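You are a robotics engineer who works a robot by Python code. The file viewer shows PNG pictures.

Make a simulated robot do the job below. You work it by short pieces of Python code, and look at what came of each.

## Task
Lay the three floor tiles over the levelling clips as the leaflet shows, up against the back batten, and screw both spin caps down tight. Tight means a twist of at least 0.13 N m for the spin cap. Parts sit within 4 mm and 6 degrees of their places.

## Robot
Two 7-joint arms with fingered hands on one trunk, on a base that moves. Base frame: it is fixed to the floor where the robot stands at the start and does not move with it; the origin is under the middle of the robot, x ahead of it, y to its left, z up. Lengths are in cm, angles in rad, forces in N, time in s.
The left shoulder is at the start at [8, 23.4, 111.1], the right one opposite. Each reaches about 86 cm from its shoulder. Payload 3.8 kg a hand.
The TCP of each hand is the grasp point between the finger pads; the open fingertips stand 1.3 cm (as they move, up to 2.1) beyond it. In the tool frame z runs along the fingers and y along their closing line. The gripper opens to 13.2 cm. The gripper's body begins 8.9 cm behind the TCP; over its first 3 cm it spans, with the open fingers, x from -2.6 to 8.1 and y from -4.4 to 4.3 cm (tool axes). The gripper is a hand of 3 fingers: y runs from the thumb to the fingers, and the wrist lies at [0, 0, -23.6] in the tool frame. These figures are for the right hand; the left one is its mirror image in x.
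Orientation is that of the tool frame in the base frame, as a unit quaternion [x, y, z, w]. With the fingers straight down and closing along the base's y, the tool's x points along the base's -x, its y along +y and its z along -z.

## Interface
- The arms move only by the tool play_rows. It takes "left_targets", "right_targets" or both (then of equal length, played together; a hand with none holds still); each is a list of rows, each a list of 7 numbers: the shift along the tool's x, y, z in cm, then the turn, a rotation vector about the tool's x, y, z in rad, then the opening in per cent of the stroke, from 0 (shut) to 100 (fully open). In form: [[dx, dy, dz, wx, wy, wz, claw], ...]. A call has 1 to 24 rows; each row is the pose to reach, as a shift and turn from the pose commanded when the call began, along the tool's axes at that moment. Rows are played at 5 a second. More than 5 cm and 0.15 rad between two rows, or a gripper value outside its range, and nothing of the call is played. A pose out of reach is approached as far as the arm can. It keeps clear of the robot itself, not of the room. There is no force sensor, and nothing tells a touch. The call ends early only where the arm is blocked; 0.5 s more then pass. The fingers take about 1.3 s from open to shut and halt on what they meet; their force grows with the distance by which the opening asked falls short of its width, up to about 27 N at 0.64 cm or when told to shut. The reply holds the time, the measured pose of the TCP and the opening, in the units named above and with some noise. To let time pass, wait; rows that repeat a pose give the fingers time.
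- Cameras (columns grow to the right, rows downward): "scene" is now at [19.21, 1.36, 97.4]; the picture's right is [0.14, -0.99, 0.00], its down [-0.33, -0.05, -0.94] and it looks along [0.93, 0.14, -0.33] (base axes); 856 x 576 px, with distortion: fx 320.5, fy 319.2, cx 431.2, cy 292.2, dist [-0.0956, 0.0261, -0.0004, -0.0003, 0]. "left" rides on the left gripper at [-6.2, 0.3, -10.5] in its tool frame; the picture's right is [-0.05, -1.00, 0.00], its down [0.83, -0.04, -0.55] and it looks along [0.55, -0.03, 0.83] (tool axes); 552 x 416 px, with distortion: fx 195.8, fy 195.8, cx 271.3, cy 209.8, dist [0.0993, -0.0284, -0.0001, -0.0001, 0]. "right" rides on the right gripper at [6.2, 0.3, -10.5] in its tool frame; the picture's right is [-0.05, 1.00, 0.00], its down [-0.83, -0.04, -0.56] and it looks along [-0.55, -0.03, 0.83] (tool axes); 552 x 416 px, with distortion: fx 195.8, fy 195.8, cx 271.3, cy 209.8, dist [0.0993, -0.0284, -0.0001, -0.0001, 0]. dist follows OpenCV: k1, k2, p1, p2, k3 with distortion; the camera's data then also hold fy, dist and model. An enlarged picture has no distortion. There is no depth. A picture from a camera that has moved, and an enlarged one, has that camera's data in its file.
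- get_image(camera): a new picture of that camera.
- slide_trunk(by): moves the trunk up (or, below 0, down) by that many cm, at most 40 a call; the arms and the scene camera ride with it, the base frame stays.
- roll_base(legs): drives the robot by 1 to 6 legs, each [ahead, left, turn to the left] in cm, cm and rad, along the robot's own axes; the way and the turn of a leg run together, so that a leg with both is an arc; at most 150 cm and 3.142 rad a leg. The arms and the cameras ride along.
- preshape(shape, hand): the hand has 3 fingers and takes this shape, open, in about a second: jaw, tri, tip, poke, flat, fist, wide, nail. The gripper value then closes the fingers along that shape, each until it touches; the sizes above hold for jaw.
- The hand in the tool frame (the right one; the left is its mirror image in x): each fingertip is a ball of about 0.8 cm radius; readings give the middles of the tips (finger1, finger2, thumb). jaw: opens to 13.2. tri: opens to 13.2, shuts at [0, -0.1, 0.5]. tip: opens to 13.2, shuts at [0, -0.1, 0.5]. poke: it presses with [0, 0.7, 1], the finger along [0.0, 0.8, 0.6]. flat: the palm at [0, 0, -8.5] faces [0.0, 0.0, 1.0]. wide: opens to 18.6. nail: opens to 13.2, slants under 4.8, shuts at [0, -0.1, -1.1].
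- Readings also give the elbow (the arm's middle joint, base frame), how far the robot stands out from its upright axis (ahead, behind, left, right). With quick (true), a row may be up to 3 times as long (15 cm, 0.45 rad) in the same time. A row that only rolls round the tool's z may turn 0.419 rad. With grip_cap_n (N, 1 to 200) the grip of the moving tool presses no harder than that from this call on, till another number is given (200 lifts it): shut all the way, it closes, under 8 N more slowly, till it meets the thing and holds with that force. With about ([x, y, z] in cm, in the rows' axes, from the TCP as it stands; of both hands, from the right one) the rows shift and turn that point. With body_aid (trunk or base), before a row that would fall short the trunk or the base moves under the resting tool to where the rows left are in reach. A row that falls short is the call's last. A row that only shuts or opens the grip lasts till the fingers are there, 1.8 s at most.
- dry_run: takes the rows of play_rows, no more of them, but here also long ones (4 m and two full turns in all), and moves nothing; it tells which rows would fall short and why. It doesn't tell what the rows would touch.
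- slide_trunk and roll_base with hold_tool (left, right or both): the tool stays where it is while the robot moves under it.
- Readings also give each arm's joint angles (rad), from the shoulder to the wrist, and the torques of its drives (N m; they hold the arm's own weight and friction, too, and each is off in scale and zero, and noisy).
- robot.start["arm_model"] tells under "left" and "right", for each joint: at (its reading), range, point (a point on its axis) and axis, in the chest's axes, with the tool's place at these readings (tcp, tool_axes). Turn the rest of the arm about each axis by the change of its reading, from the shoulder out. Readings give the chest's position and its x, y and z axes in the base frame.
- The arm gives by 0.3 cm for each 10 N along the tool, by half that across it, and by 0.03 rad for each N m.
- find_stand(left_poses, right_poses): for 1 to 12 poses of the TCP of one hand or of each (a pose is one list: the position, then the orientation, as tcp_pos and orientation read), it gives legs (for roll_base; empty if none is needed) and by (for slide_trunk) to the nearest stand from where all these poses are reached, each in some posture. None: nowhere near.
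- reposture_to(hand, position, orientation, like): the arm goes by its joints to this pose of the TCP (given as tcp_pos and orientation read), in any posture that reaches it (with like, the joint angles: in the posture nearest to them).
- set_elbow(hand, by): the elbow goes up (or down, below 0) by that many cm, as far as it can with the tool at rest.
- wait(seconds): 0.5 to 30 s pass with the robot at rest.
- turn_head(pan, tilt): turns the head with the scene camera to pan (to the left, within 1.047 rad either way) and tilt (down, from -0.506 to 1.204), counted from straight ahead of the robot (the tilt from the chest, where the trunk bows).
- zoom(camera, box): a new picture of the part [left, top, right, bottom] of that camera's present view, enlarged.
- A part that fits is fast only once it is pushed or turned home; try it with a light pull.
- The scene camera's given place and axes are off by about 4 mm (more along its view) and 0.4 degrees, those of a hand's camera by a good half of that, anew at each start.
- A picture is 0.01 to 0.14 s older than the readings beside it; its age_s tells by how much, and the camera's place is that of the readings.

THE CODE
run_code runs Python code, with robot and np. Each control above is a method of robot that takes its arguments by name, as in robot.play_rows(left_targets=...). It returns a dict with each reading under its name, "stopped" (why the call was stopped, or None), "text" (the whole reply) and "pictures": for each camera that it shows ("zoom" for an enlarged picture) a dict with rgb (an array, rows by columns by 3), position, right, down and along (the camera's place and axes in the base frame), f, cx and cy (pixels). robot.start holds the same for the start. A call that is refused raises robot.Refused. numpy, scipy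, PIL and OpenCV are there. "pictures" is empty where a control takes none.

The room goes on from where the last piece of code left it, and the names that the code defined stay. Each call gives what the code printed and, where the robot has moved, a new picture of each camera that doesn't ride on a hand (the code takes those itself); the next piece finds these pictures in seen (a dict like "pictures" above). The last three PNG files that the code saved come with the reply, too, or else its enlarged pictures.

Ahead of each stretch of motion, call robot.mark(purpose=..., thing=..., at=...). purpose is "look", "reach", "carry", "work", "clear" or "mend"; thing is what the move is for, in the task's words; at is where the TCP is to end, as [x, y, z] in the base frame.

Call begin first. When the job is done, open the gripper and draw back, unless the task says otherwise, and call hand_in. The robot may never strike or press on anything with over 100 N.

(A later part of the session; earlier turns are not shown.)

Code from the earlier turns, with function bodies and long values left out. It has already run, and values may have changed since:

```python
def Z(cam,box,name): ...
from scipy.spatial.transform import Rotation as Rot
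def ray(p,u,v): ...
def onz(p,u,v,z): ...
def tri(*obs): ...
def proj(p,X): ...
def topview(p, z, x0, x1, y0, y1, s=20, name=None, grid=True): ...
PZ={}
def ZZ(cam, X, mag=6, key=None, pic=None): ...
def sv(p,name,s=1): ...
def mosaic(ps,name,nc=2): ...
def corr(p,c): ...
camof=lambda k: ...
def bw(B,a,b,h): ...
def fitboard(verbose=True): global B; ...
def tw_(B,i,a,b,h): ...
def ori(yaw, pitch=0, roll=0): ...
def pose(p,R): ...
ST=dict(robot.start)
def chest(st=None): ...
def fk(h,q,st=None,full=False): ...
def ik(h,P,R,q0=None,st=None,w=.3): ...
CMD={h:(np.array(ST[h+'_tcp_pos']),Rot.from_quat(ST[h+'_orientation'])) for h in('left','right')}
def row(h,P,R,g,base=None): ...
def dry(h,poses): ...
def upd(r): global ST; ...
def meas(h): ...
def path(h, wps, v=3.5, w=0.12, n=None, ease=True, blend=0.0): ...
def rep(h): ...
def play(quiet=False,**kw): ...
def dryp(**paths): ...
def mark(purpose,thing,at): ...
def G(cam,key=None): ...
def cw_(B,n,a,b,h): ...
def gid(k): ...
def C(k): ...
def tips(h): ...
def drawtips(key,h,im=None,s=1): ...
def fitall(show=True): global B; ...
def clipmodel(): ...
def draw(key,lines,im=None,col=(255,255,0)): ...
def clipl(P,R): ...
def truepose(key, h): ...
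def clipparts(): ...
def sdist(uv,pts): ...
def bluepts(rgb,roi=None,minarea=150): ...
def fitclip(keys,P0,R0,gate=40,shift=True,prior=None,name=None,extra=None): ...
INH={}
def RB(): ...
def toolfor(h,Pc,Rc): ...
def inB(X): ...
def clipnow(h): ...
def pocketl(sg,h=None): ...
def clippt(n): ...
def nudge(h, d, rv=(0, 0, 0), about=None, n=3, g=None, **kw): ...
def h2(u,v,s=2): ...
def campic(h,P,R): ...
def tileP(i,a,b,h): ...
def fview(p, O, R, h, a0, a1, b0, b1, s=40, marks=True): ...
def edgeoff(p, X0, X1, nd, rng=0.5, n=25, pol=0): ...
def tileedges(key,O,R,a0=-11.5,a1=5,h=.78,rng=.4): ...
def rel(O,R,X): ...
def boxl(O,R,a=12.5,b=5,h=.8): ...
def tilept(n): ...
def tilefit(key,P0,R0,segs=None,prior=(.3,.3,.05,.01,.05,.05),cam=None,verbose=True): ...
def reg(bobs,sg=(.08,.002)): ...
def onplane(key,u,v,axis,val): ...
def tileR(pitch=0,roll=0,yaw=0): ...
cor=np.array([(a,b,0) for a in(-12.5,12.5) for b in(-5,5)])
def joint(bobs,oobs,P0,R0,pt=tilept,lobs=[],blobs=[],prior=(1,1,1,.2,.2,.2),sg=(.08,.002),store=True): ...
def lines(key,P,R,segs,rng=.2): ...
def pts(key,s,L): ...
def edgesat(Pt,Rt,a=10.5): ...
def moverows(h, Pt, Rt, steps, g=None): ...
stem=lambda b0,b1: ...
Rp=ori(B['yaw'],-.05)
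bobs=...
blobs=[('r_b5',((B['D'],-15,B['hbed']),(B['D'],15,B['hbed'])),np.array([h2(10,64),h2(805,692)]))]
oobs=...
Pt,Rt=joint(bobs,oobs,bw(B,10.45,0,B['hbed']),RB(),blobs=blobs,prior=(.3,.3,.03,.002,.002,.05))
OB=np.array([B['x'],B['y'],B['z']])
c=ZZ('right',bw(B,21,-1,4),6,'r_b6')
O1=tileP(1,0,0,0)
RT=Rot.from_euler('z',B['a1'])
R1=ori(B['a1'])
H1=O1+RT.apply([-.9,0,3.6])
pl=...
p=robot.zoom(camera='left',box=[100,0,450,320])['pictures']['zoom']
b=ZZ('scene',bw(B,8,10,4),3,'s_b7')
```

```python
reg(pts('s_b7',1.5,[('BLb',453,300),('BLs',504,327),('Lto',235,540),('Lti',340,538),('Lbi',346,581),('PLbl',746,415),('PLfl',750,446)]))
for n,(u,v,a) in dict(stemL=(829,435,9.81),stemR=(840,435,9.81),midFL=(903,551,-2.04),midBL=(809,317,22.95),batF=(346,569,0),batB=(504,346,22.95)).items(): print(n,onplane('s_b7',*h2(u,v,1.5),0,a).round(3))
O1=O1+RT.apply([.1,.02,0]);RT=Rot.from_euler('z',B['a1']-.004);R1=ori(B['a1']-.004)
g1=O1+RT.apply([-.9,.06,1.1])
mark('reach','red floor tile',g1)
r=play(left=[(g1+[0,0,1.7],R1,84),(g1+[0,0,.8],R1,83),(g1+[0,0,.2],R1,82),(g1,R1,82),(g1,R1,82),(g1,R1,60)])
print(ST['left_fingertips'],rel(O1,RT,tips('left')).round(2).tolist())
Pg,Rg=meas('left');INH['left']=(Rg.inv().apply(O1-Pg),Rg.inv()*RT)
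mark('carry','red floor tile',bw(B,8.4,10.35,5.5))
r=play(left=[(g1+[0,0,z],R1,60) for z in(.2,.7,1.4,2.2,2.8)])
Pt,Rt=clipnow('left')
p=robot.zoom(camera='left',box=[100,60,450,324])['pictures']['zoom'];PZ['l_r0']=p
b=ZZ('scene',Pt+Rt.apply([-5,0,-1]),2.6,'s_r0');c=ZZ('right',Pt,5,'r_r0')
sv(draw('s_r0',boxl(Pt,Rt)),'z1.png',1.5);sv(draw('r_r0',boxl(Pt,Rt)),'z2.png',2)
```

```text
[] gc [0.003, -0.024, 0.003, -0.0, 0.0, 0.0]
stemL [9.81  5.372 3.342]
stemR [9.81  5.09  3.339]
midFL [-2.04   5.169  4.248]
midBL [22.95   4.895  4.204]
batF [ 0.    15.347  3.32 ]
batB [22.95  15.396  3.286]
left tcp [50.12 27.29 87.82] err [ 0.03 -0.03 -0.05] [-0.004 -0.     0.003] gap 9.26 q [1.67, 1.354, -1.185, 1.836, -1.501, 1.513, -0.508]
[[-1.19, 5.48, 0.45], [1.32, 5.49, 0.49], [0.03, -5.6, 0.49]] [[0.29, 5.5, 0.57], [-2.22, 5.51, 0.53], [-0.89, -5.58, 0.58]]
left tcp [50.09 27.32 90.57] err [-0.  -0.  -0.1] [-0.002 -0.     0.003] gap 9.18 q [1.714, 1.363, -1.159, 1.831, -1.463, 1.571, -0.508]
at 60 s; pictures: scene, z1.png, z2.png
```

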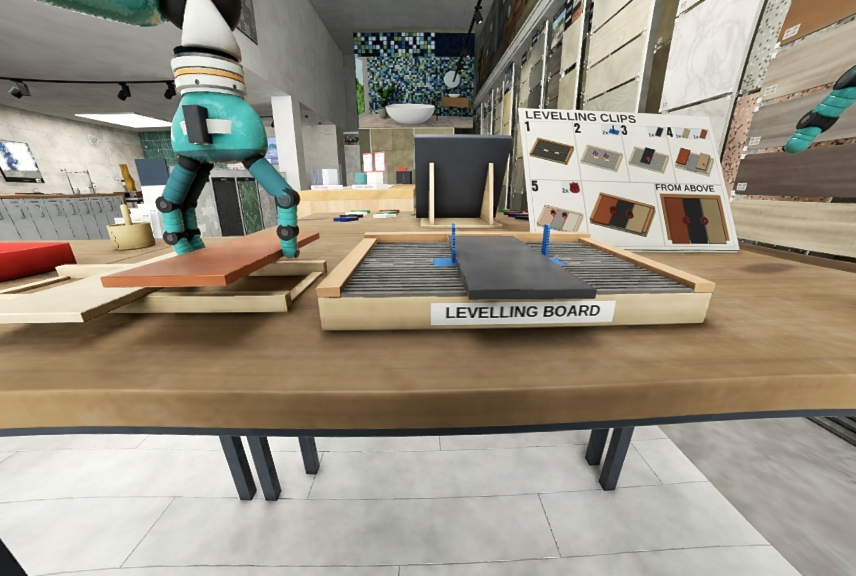

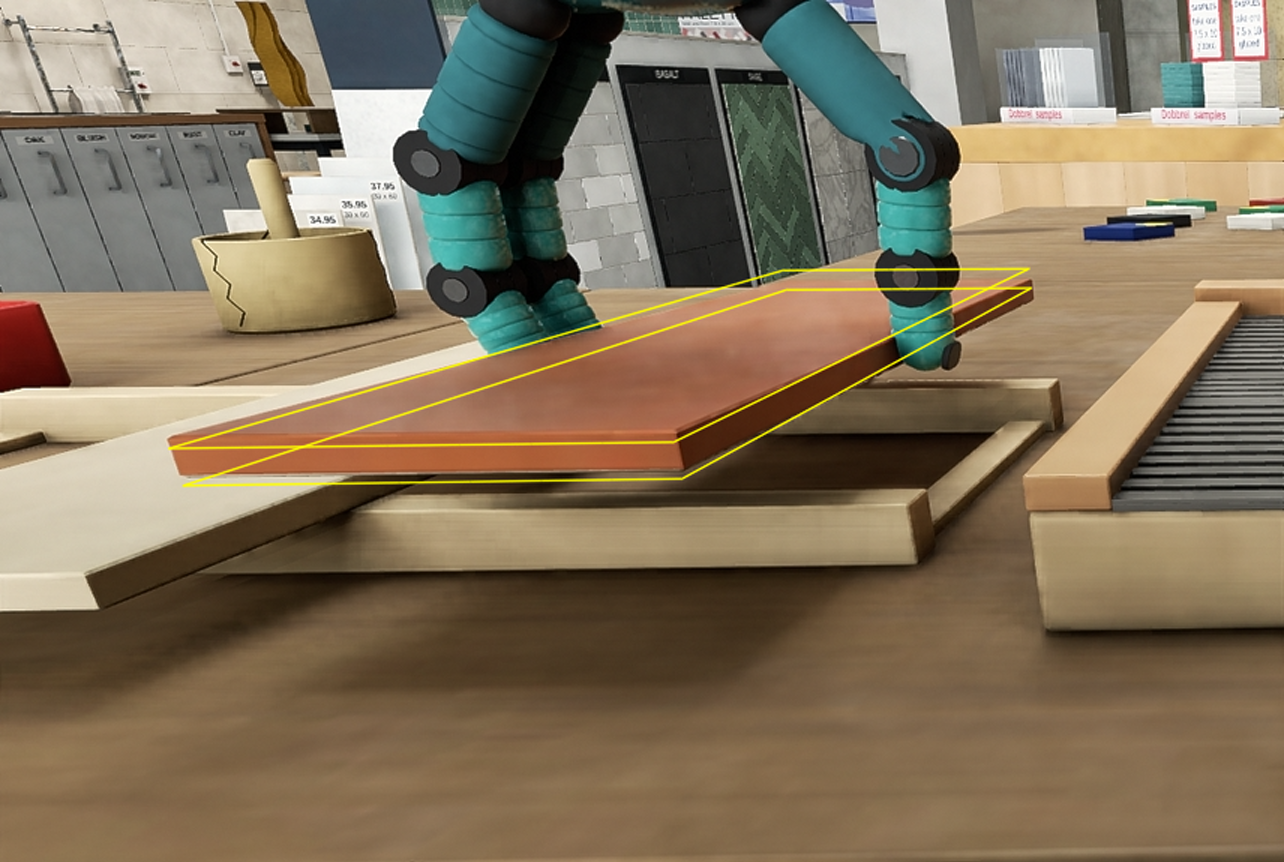

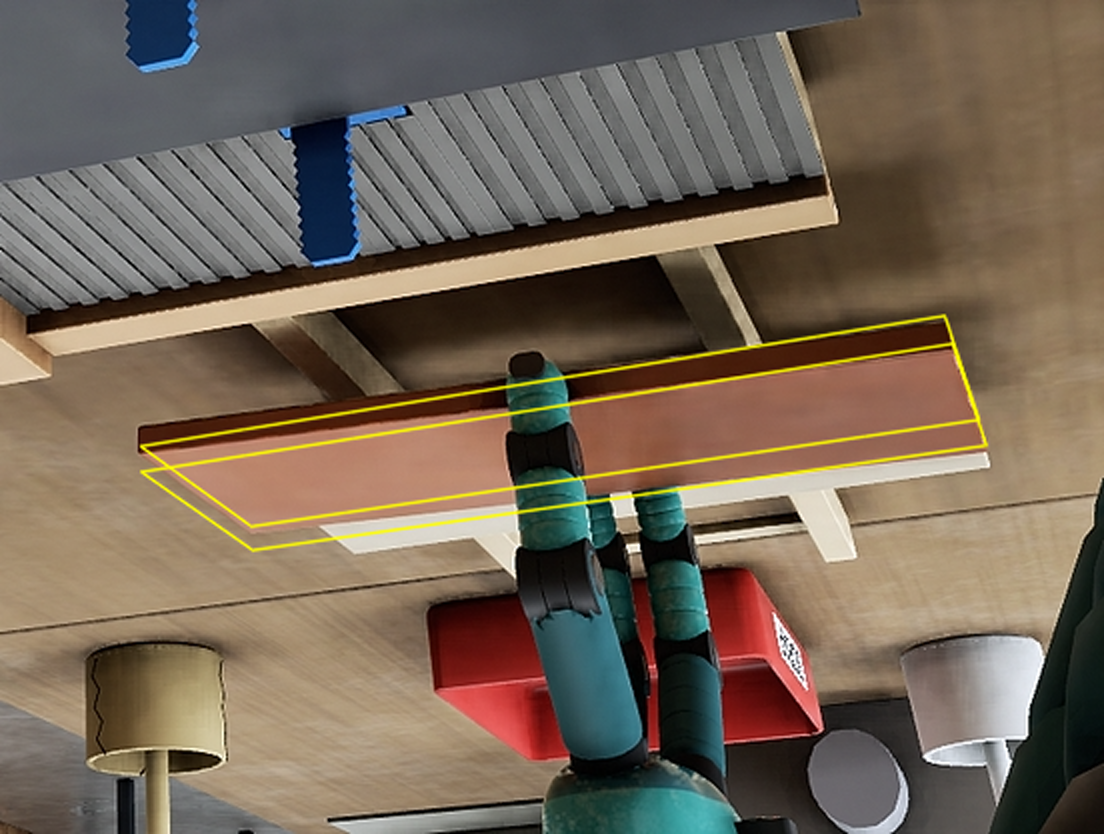

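```python
bobs=pts('s_r0',1.5,[('Lto',1023,477),('Lti',1107,476),('Lbot',1044,631),('BLb',1203,281)])+pts('r_r0',2,[('Lto',838,222),('BLs',28,335),('T2FLt',989,466),('T2BLt',354,554)])
oobs=pts('s_r0',1.5,[('FLt',167,437),('FLb',179,474),('FRt',676,432),('FRb',682,470),('BRt',1030,279),('BRb',1033,299)])+pts('r_r0',2,[('BRb',138,426),('BRt',138,451),('FRb',946,322),('FRt',954,348),('FLt',988,450)])
Pt,Rt=joint(bobs,oobs,Pt,Rt)
P,R=meas('left');INH['left']=(R.inv().apply(Pt-P),R.inv()*Rt);print(rel(Pt,Rt,tips('left')).round(2).tolist())
Rh=tileR(.07,0,-.006);Ph=bw(B,9.0,10.8,5.5)
PT,RTl=toolfor('left',Ph,Rh)
pl=path('left',[(CMD['left'][0]+[0,-2,1.2],R1,60),(PT+RB().apply([0,3,.5]),RTl,60),(PT,RTl,60)],v=2.6,blend=.6)
for p,R,g in pl:
    Pq=p+R.apply(INH['left'][0]);Rq=R*INH['left'][1];q=inB(Pq+Rq.apply(cor));print(inB(Pq).round(1),q[:,2].round(1),q[:,0].max().round(1))
r=play(left=pl)
def tileshots(tag,Pt,Rt,sm=2.6):
    b=ZZ('scene',Pt+Rt.apply([-6,0,0]),sm,'s_'+tag);c=ZZ('right',Pt,3.4,'r_'+tag)
    p=robot.zoom(camera='left',box=[90,20,460,300])['pictures']['zoom'];PZ['l_'+tag]=p
    sv(b,'z1.png',1.5);sv(c,'z2.png',2);sv(p,'z3.png',2)
Pt,Rt=clipnow('left');tileshots('r1',Pt,Rt)
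```

```text
[]
in board [10.46  28.842  4.478] ypr [0.0179 0.0289 0.0054] sd [0.044 0.056 0.039 0.004 0.002 0.003] gc [0.04, 0.011, -0.019, -0.001, 0.001, -0.001, 0.031, -0.043, -0.03, -0.001, -0.0, -0.001]
[[0.42, 5.62, 0.66], [-2.09, 5.63, 0.54], [-0.79, -5.46, 0.66]]
[10.4 28.2  4.9] [5.3 5.3 4.6 4.6] 22.9
[10.1 26.4  5.7] [6.  6.1 5.3 5.3] 22.7
[ 9.9 23.8  5.8] [6.3 6.3 5.3 5.4] 22.4
[ 9.6 21.3  5.9] [6.4 6.5 5.3 5.3] 22.2
[ 9.4 18.7  5.9] [6.6 6.6 5.2 5.3] 21.9
[ 9.2 16.1  6. ] [6.7 6.7 5.2 5.2] 21.7
[ 9.  13.6  5.9] [6.8 6.8 5.  5. ] 21.5
[ 9.  11.5  5.6] [6.5 6.5 4.7 4.7] 21.5
[ 9.  10.8  5.5] [6.4 6.4 4.6 4.6] 21.5
left tcp [51.95  9.19 91.6 ] err [ 0.16 -0.14 -0.02] [ 0.001 -0.002  0.003] gap 9.18 q [1.885, 0.887, -1.199, 1.621, -1.473, 1.649, -0.246]
at 62 s; pictures: scene, z1.png, z2.png, z3.png
```

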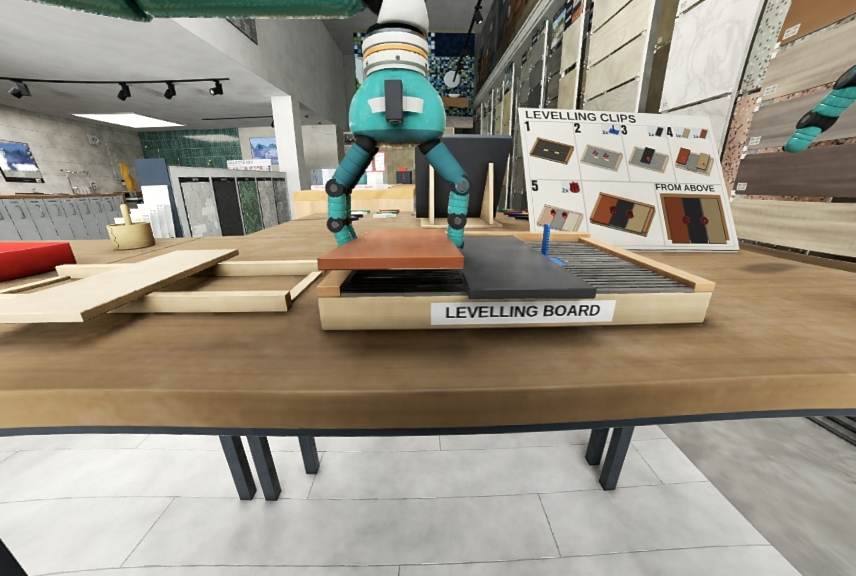

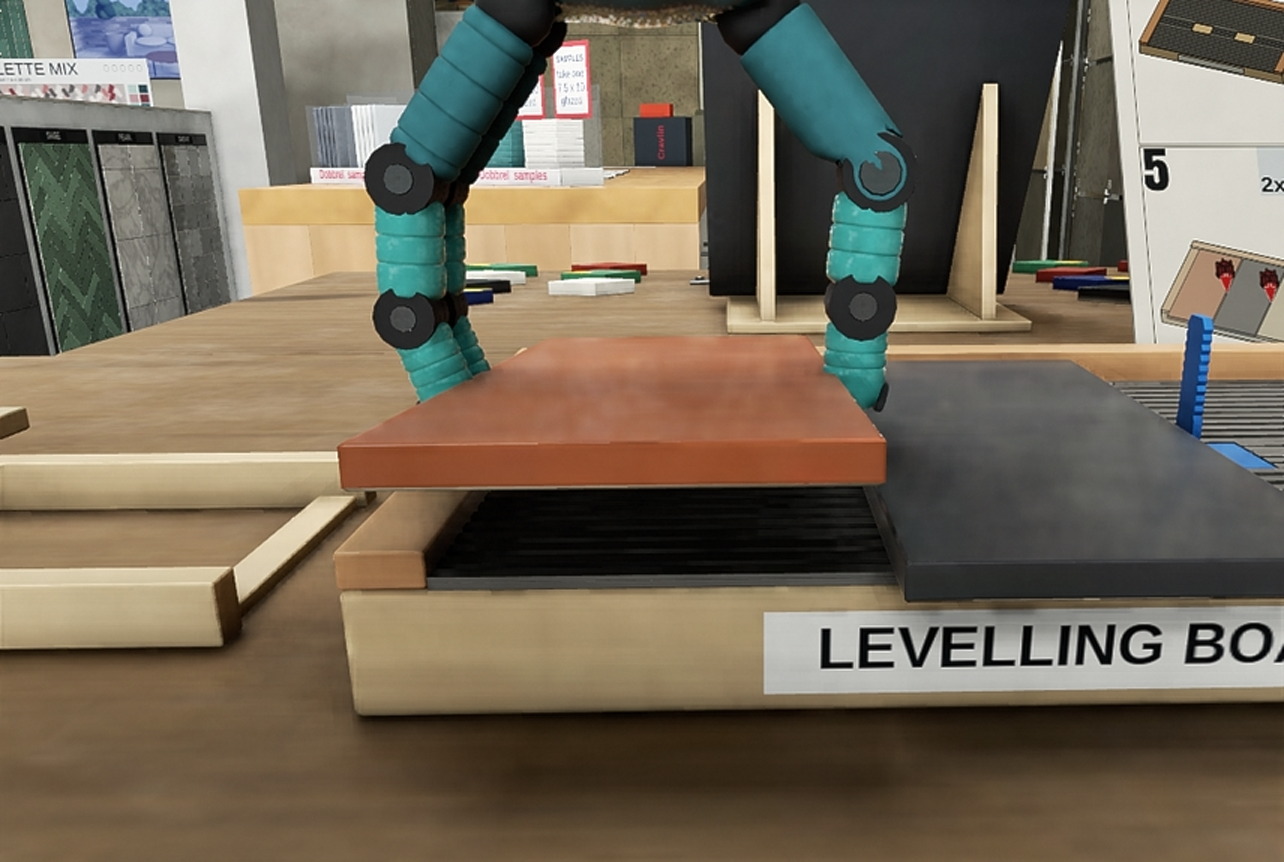

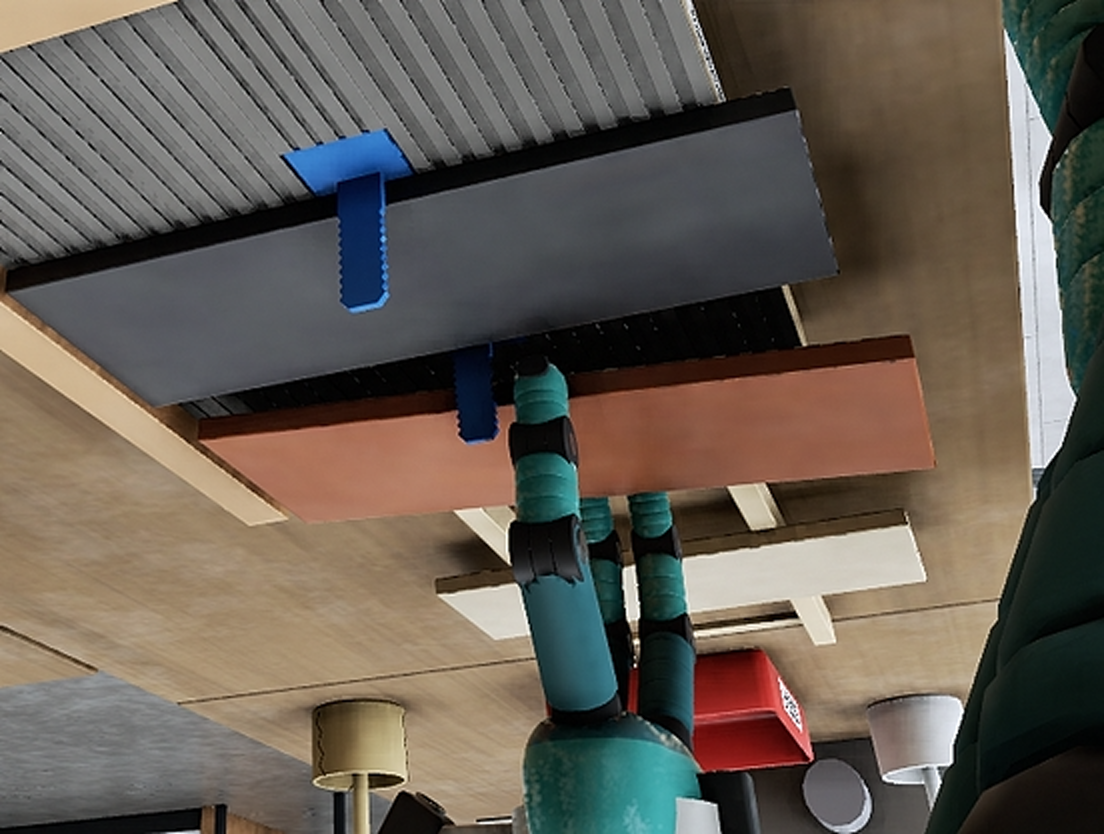

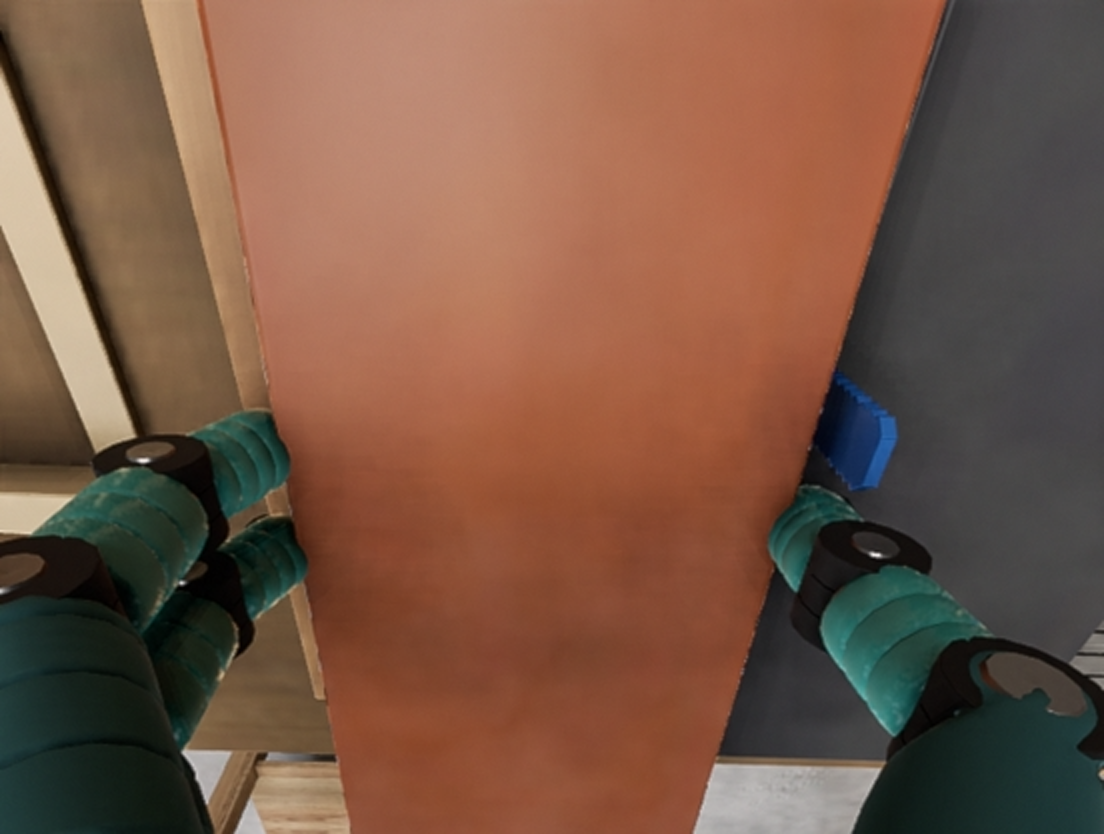

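```python
def blines(key,segs,rng=.25):
    out=[];p=C(key)
    for X0,X1,nd in segs:
        W0,W1,n=bw(B,*X0),bw(B,*X1),RB().apply(nd)
        e,q=edgeoff(p,W0,W1,n,rng);print(key,X0,X1,e,q)
        if q<.03 and np.abs(e).max()<rng-.04: out.append((key,(X0,X1),proj(p,[W0+e[0]*n,W1+e[1]*n])))
    return out
bobs=pts('s_r1',1.5,[('Lto',333,553),('Lti',424,552),('Lbi',428,589),('Lbot',356,716)])+pts('r_r1',2,[('PRbr',281,155),('PRfr',387,128),('BLb',249,526)])+pts('l_r1',2,[('Lto',315,698)])
oobs=pts('s_r1',1.5,[('FLt',337,447),('FLb',342,490),('FRt',887,440),('FRb',886,485),('BLt',545,337),('BRt',809,335)])+pts('r_r1',2,[('BRb',200,420),('BRt',198,441),('FRb',910,335),('FRt',916,358),('FLt',935,468),('BLt',304,522)])
Pt,Rt=joint(bobs,oobs,Pt,Rt)
LS2=[((-8,5,.78),(-4,5,.78),(0,1,0)),((2,5,.78),(6,5,.78),(0,1,0)),((-8,-5,.78),(-3,-5,.78),(0,1,0)),((3,-5,.78),(6,-5,.78),(0,1,0))]
lobs=lines('l_r1',Pt,Rt,LS2)
blobs=blines('l_r1',[((9,B['wo'],B['hs']-.05),(15,B['wo'],B['hs']-.05),(0,1,0))])
Pt,Rt=joint(bobs,oobs,Pt,Rt,lobs=lobs,blobs=blobs)
print(edgesat(Pt,Rt));print(inB(Pt+Rt.apply(cor)).round(2));print(rel(Pt,Rt,tips('left')).round(2).tolist())
a=ZZ('left',bw(B,10.5,5.2,6.8),6,'l_r1s');sv(draw('l_r1s',stem(5.06,5.32)),'z1.png',1.5)
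```

```text
[(('s_r1', 'BLt'), [1.9, 0.5])]
in board [ 9.005 10.757  5.479] ypr [-0.0053  0.0653 -0.0036] sd [0.052 0.041 0.035 0.003 0.002 0.003] gc [0.057, 0.064, 0.006, -0.001, 0.001, -0.0, 0.015, -0.017, -0.016, -0.001, 0.001, -0.002, -0.009, -0.028, 0.023, -0.001, 0.001, -0.0]
l_r1 (-8, 5, 0.78) (-4, 5, 0.78) [ 0.068 -0.007] 0.016
l_r1 (2, 5, 0.78) (6, 5, 0.78) [0. 0.] 0.04
l_r1 (-8, -5, 0.78) (-3, -5, 0.78) [0. 0.] 0.01
l_r1 (3, -5, 0.78) (6, -5, 0.78) [0.028 0.035] 0.005
l_r1 (9, 17.345736035624256, 3.89611872421827) (15, 17.345736035624256, 3.89611872421827) [0.05  0.038] 0.004
[]
in board [ 9.004 10.759  5.477] ypr [-0.005   0.0656 -0.0036] sd [0.051 0.033 0.033 0.003 0.002 0.002] gc [0.081, 0.06, 0.017, -0.001, 0.001, 0.0, 0.014, -0.017, -0.015, -0.001, 0.001, -0.002, -0.006, -0.032, 0.022, -0.001, 0.001, -0.0]
{'Lb': [15.751, 5.362], 'Lt': [15.754, 6.164], 'Rb': [5.751, 5.395], 'Rt': [5.754, 6.197]}
[[-3.49  5.82  6.31]
 [-3.45 15.82  6.28]
 [21.45  5.7   4.68]
 [21.5  15.7   4.64]]
[[0.54, 5.51, 0.69], [-1.96, 5.51, 0.58], [-0.64, -5.58, 0.65]]
at 62 s; pictures: z1.png
```

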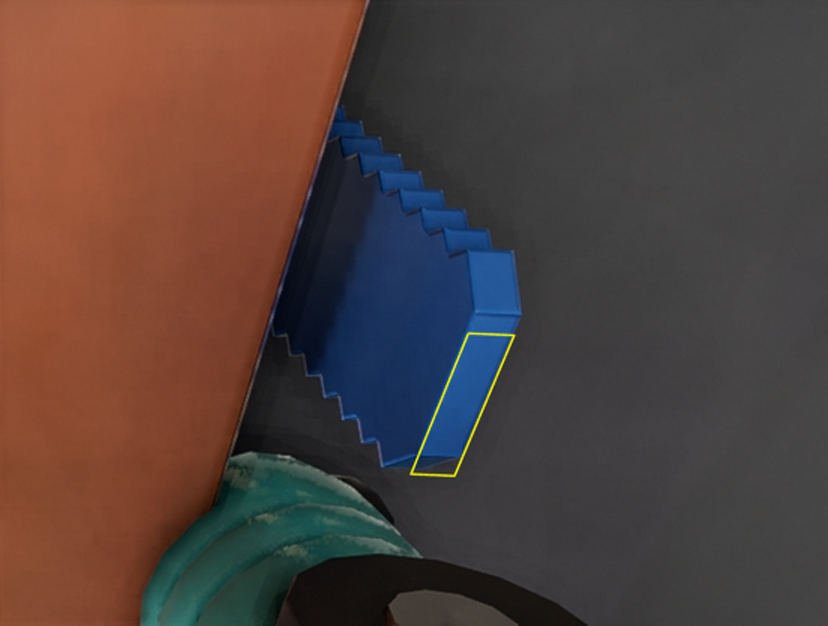

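```python
piv=np.array([1.5,0,0.]);a0,b0,h0=inB(Pt+Rt.apply(piv));print(a0,b0,h0)
hf=3.33+11*.085
steps=[(piv,(a0,b,h),tileR(p,0,y)) for b,h,p,y in[(10.55,h0-.1,.07,-.006),(10.35,h0-.3,.075,-.008),(10.31,h0-.55,.08,-.008),(10.31,h0-.85,.085,-.008),(10.31,hf+.05,.085,-.008)]]
mark('carry','red floor tile',bw(B,8.3,10.3,5.5))
r=play(left=moverows('left',Pt,Rt,steps))
Rt=steps[-1][2];Pt=bw(B,*steps[-1][1])-Rt.apply(piv)
tileshots('r2',Pt,Rt,3.2)
```

```text
10.500789482851898 10.751344648775214 5.378601928399064
left tcp [51.96  8.72 90.53] err [ 0.07 -0.18 -0.07] [-0.005 -0.003  0.005] gap 9.18 q [1.871, 0.867, -1.204, 1.595, -1.473, 1.641, -0.258]
at 63 s; pictures: scene, z1.png, z2.png, z3.png
```

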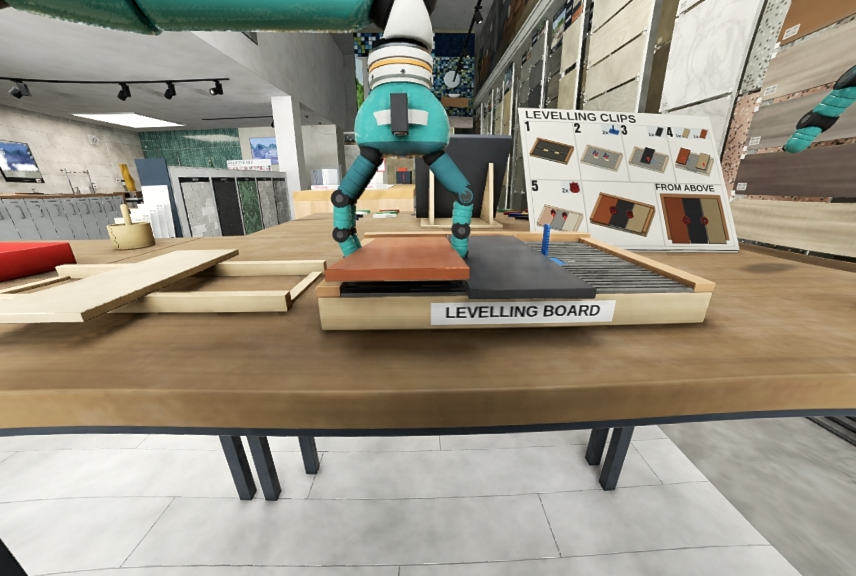

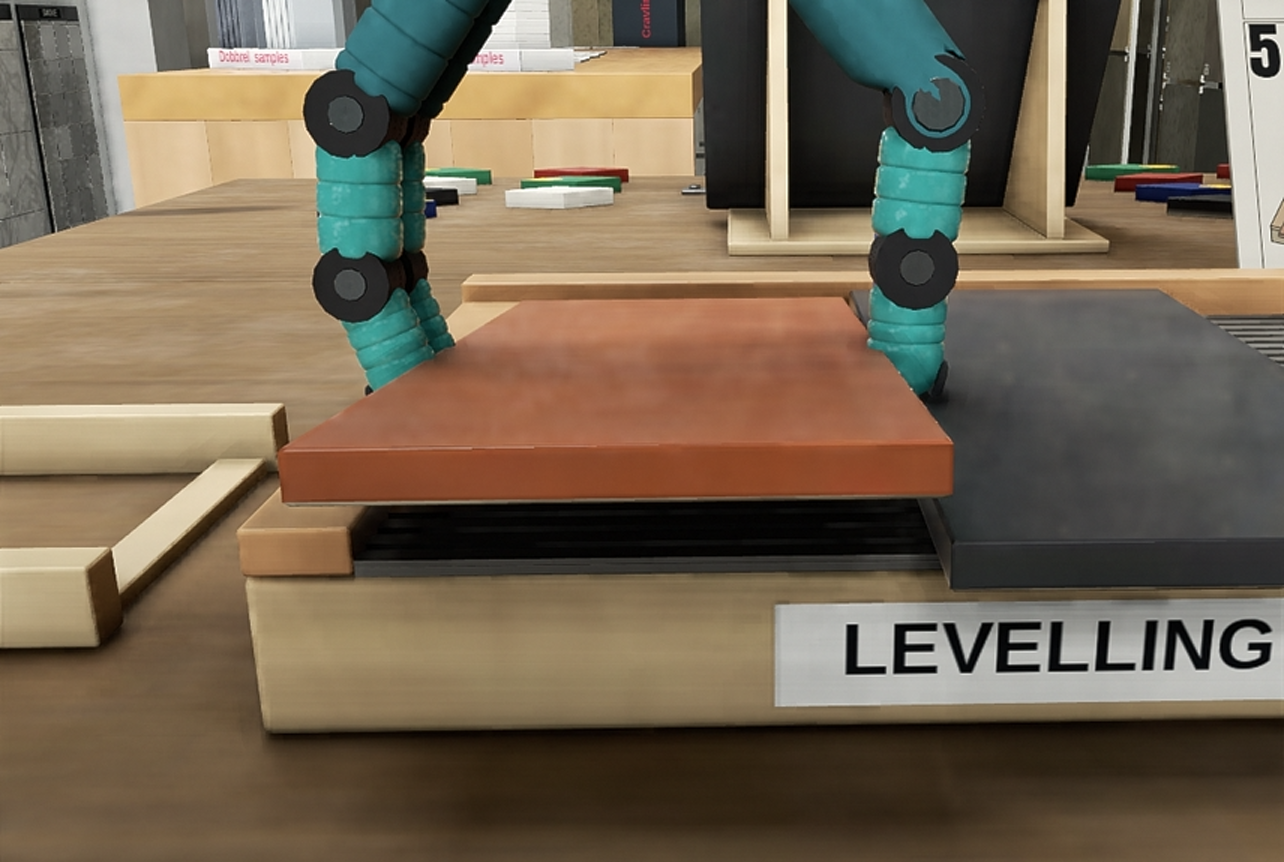

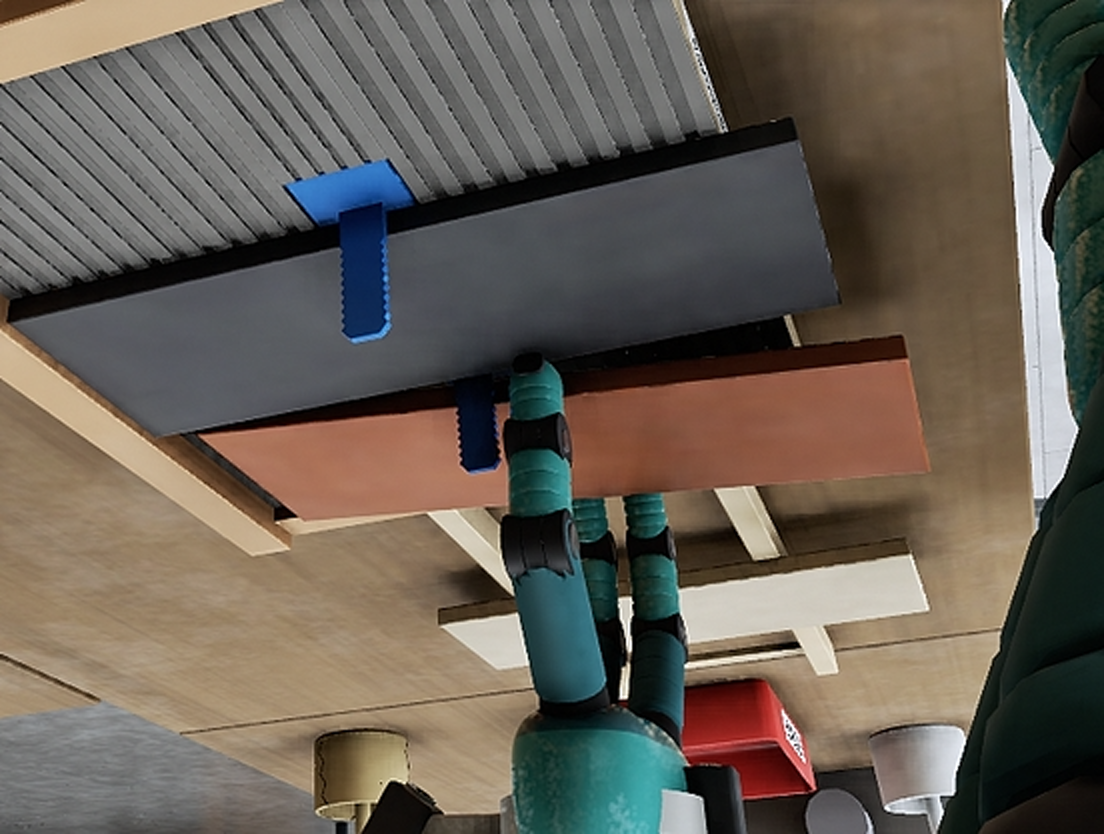

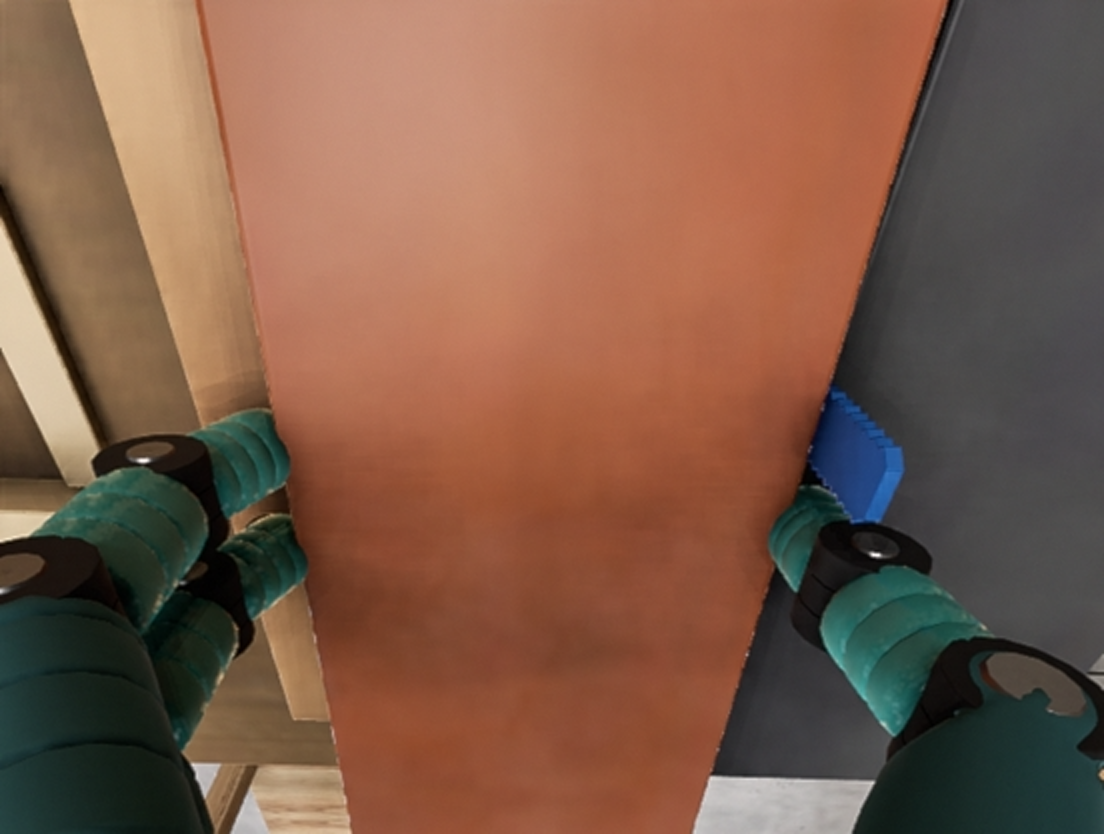

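```python
bobs=pts('s_r2',1.5,[('Lto',236,531),('Lti',349,529),('Lbi',354,575),('Lbot',265,734),('BLb',469,276)])+pts('r_r2',2,[('PRbr',283,185),('PRfr',389,158),('BLb',252,556),('BLs',274,521)])+pts('l_r2',2,[('Lto',292,719)])
oobs=pts('s_r2',1.5,[('FLt',277,451),('FLb',282,504),('FRt',954,443),('FRb',952,497),('BLt',521,301),('BRt',843,297)])+pts('r_r2',2,[('BRt',198,434),('FRb',903,335),('FRt',909,358),('FLt',930,471),('BLt',300,520)])
Pt,Rt=joint(bobs,oobs,Pt,Rt)
lobs=lines('l_r2',Pt,Rt,LS2)
blobs=blines('l_r2',[((10,B['wo'],B['hs']-.05),(15,B['wo'],B['hs']-.05),(0,1,0)),((.5,B['wo'],B['hs']-.05),(3,B['wo'],B['hs']-.05),(0,1,0))])
Pt,Rt=joint(bobs,oobs,Pt,Rt,lobs=lobs,blobs=blobs)
print(edgesat(Pt,Rt));print(edgesat(Pt,Rt,0));print(inB(Pt+Rt.apply(cor)).round(2));print(inB(tips('left')).round(2).tolist())
for n,(u,v,a) in dict(midFL=(952,543,-2.04),midBL=(849,291,22.95),batF=(354,562,0)).items(): print(n,onplane('s_r2',*h2(u,v,1.5),0,a).round(3))
```

```text
[]
in board [ 8.986 10.303  4.472] ypr [-0.0077  0.081  -0.0032] sd [0.048 0.033 0.031 0.003 0.002 0.002] gc [0.027, 0.101, -0.012, -0.001, 0.0, -0.0, 0.023, -0.01, -0.022, -0.001, 0.001, -0.002, -0.012, -0.018, -0.006, -0.0, 0.001, 0.001]
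l_r2 (-8, 5, 0.78) (-4, 5, 0.78) [ 0.038 -0.046] 0.012
l_r2 (2, 5, 0.78) (6, 5, 0.78) [-0.06   0.003] 0.041
l_r2 (-8, -5, 0.78) (-3, -5, 0.78) [-0.021  0.001] 0.009
l_r2 (3, -5, 0.78) (6, -5, 0.78) [0.015 0.036] 0.006
l_r2 (10, 17.345736035624256, 3.89611872421827) (15, 17.345736035624256, 3.89611872421827) [0.02 0.01] 0.003
l_r2 (0.5, 17.345736035624256, 3.89611872421827) (3, 17.345736035624256, 3.89611872421827) [0.028 0.029] 0.002
[]
in board [ 8.984 10.303  4.468] ypr [-0.0073  0.0814 -0.0031] sd [0.048 0.029 0.03  0.003 0.002 0.002] gc [0.038, 0.103, -0.014, -0.001, 0.0, -0.0, 0.022, -0.01, -0.021, -0.001, 0.001, -0.002, -0.005, -0.022, -0.008, -0.0, 0.001, 0.001]
{'Lb': [15.292, 4.332], 'Lt': [15.295, 5.134], 'Rb': [5.292, 4.357], 'Rt': [5.295, 5.16]}
{'Lb': [15.369, 5.189], 'Lt': [15.371, 5.991], 'Rb': [5.369, 5.214], 'Rt': [5.371, 6.016]}
[[-3.51  5.39  5.5 ]
 [-3.44 15.39  5.47]
 [21.41  5.21  3.47]
 [21.48 15.21  3.44]]
[[9.55, 15.8, 5.0], [7.04, 15.82, 5.11], [8.29, 4.72, 5.14]]
midFL [-2.04   5.142  4.246]
midBL [22.95   4.915  4.244]
batF [ 0.    15.356  3.324]
at 63 s; pictures: none, as the robot has not moved
```

```python
a0,b0,h0=inB(Pt+Rt.apply(piv))
rows=moverows('left',Pt,Rt,[(piv,(a0,b0-.01,h0-.08),tileR(.081,0,-.001))]);P1,R1_,_=rows[0]
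r=play(left=[(P1,R1_,g) for g in(60,60,66,69,72,77,84)])
Rt=RB();Pt=bw(B,9.0,10.33,B['hbed'])
tileshots('r3',Pt,Rt,3.2)
```

```text
left tcp [51.89  8.91 90.62] err [0.   0.04 0.1 ] [-0.002 -0.004 -0.003] gap 11.29 q [1.871, 0.864, -1.208, 1.592, -1.475, 1.644, -0.258]
at 66 s; pictures: scene, z1.png, z2.png, z3.png
```

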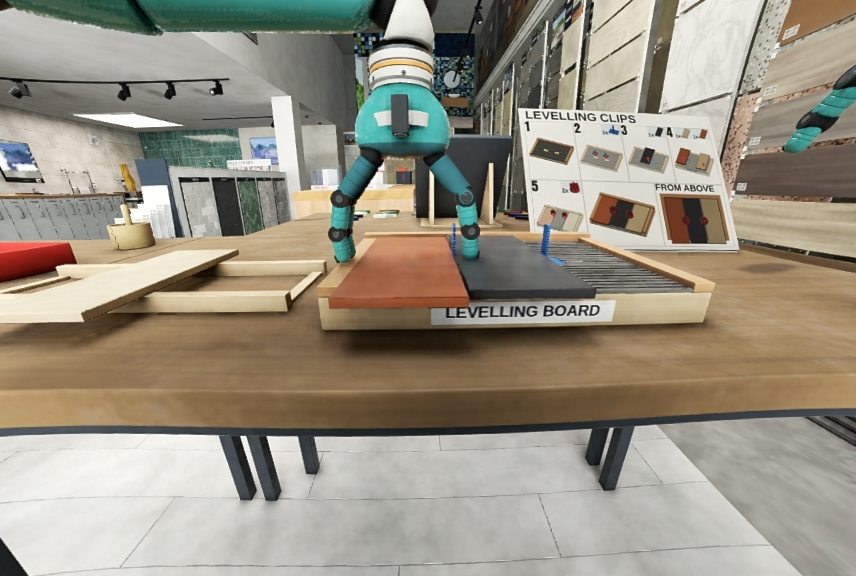

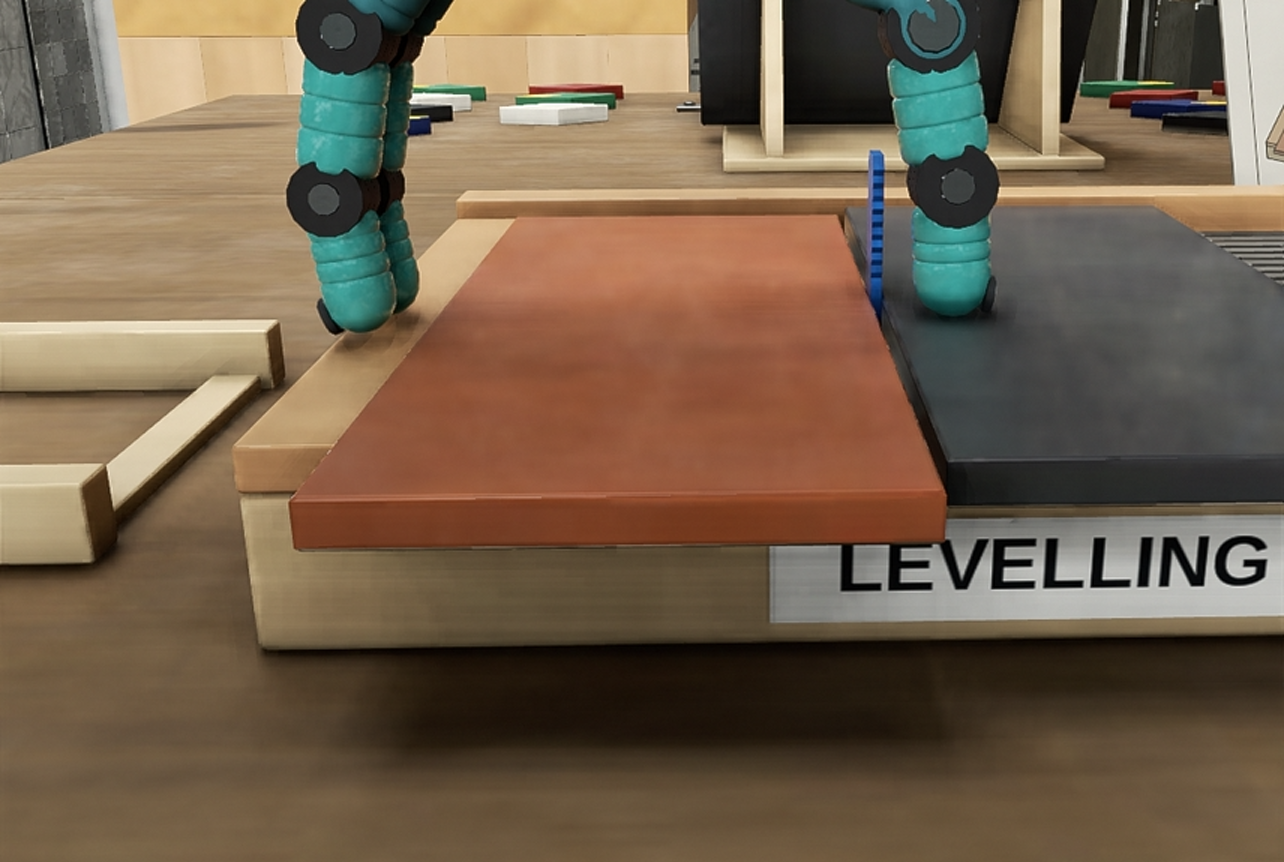

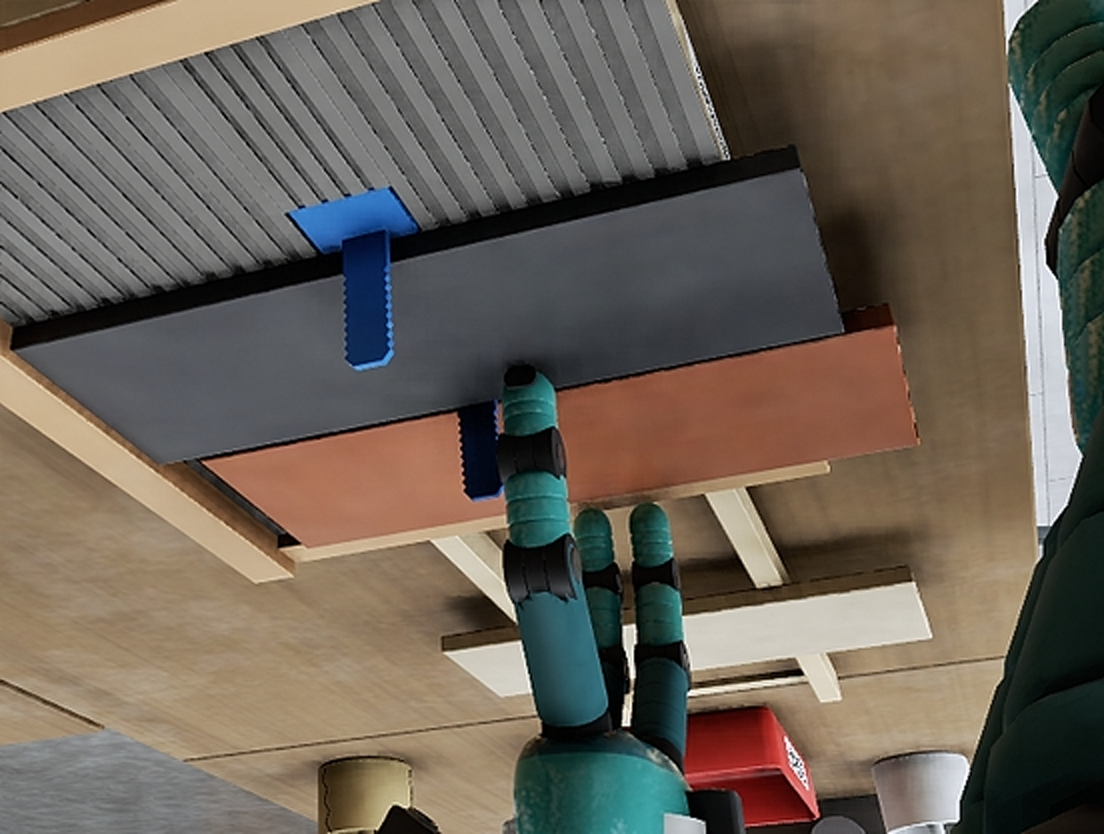

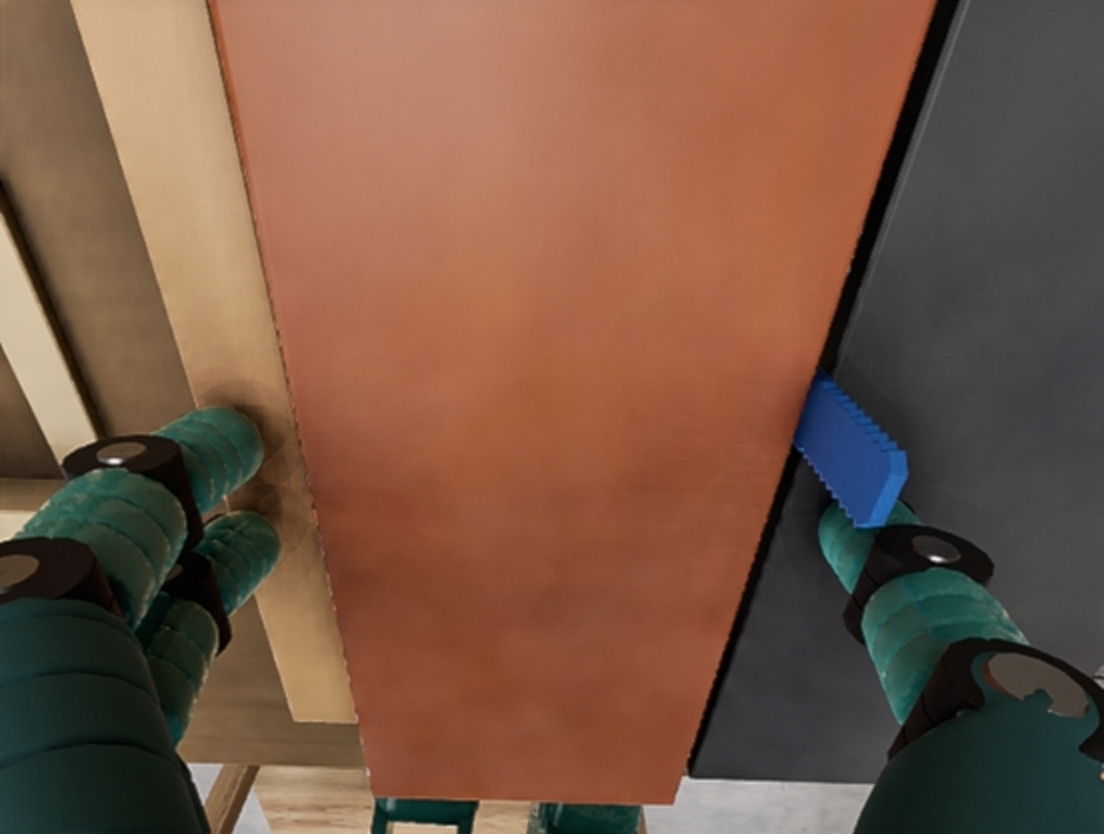

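```python
P=CMD['left'][0]
pl=path('left',[(P+RB().apply([-.9,0,.9]),CMD['left'][1],84),(bw(B,-5.0,16.6,6.2),Rp,84),(bw(B,-5.4,16.75,4.3),Rp,84),(bw(B,-4.8,16.75,4.25),Rp,84)],v=2.4,blend=.3)
print([inB(p).round(1).tolist() for p,R,g in pl])
mark('reach','red floor tile',bw(B,-4.8,16.75,4.25))
r=play(left=pl)
mark('work','red floor tile',bw(B,-2.76,16.75,4.25))
r=play(left=[(bw(B,a,16.75,4.25),Rp,84) for a in(-4.3,-3.8,-3.3,-2.95,-2.77)])
c=ZZ('right',bw(B,19,8,4),6,'r_r4');sv(c,'z1.png',2)
p=robot.zoom(camera='left',box=[200,0,552,265])['pictures']['zoom'];PZ['l_r4']=p
sv(p,'z2.png',1.5)
```

```text
[[7.9, 10.5, 6.0], [6.6, 10.9, 6.4], [4.6, 11.9, 6.4], [2.6, 12.8, 6.4], [0.6, 13.8, 6.3], [-1.3, 14.8, 6.3], [-3.3, 15.8, 6.2], [-5.0, 16.6, 5.8], [-5.2, 16.7, 4.4], [-4.8, 16.8, 4.2]]
left tcp [37.96 12.56 89.08] err [ 0.07 -0.24 -0.13] [-0.002 -0.002  0.   ] gap 11.08 q [1.805, 1.121, -1.19, 2.302, -1.543, 1.571, 0.192]
left tcp [40.03 12.88 89.1 ] err [ 0.14 -0.26 -0.11] [-0.002 -0.    -0.004] gap 11.08 q [1.798, 1.122, -1.189, 2.232, -1.546, 1.573, 0.117]
at 69 s; pictures: scene, z1.png, z2.png
```

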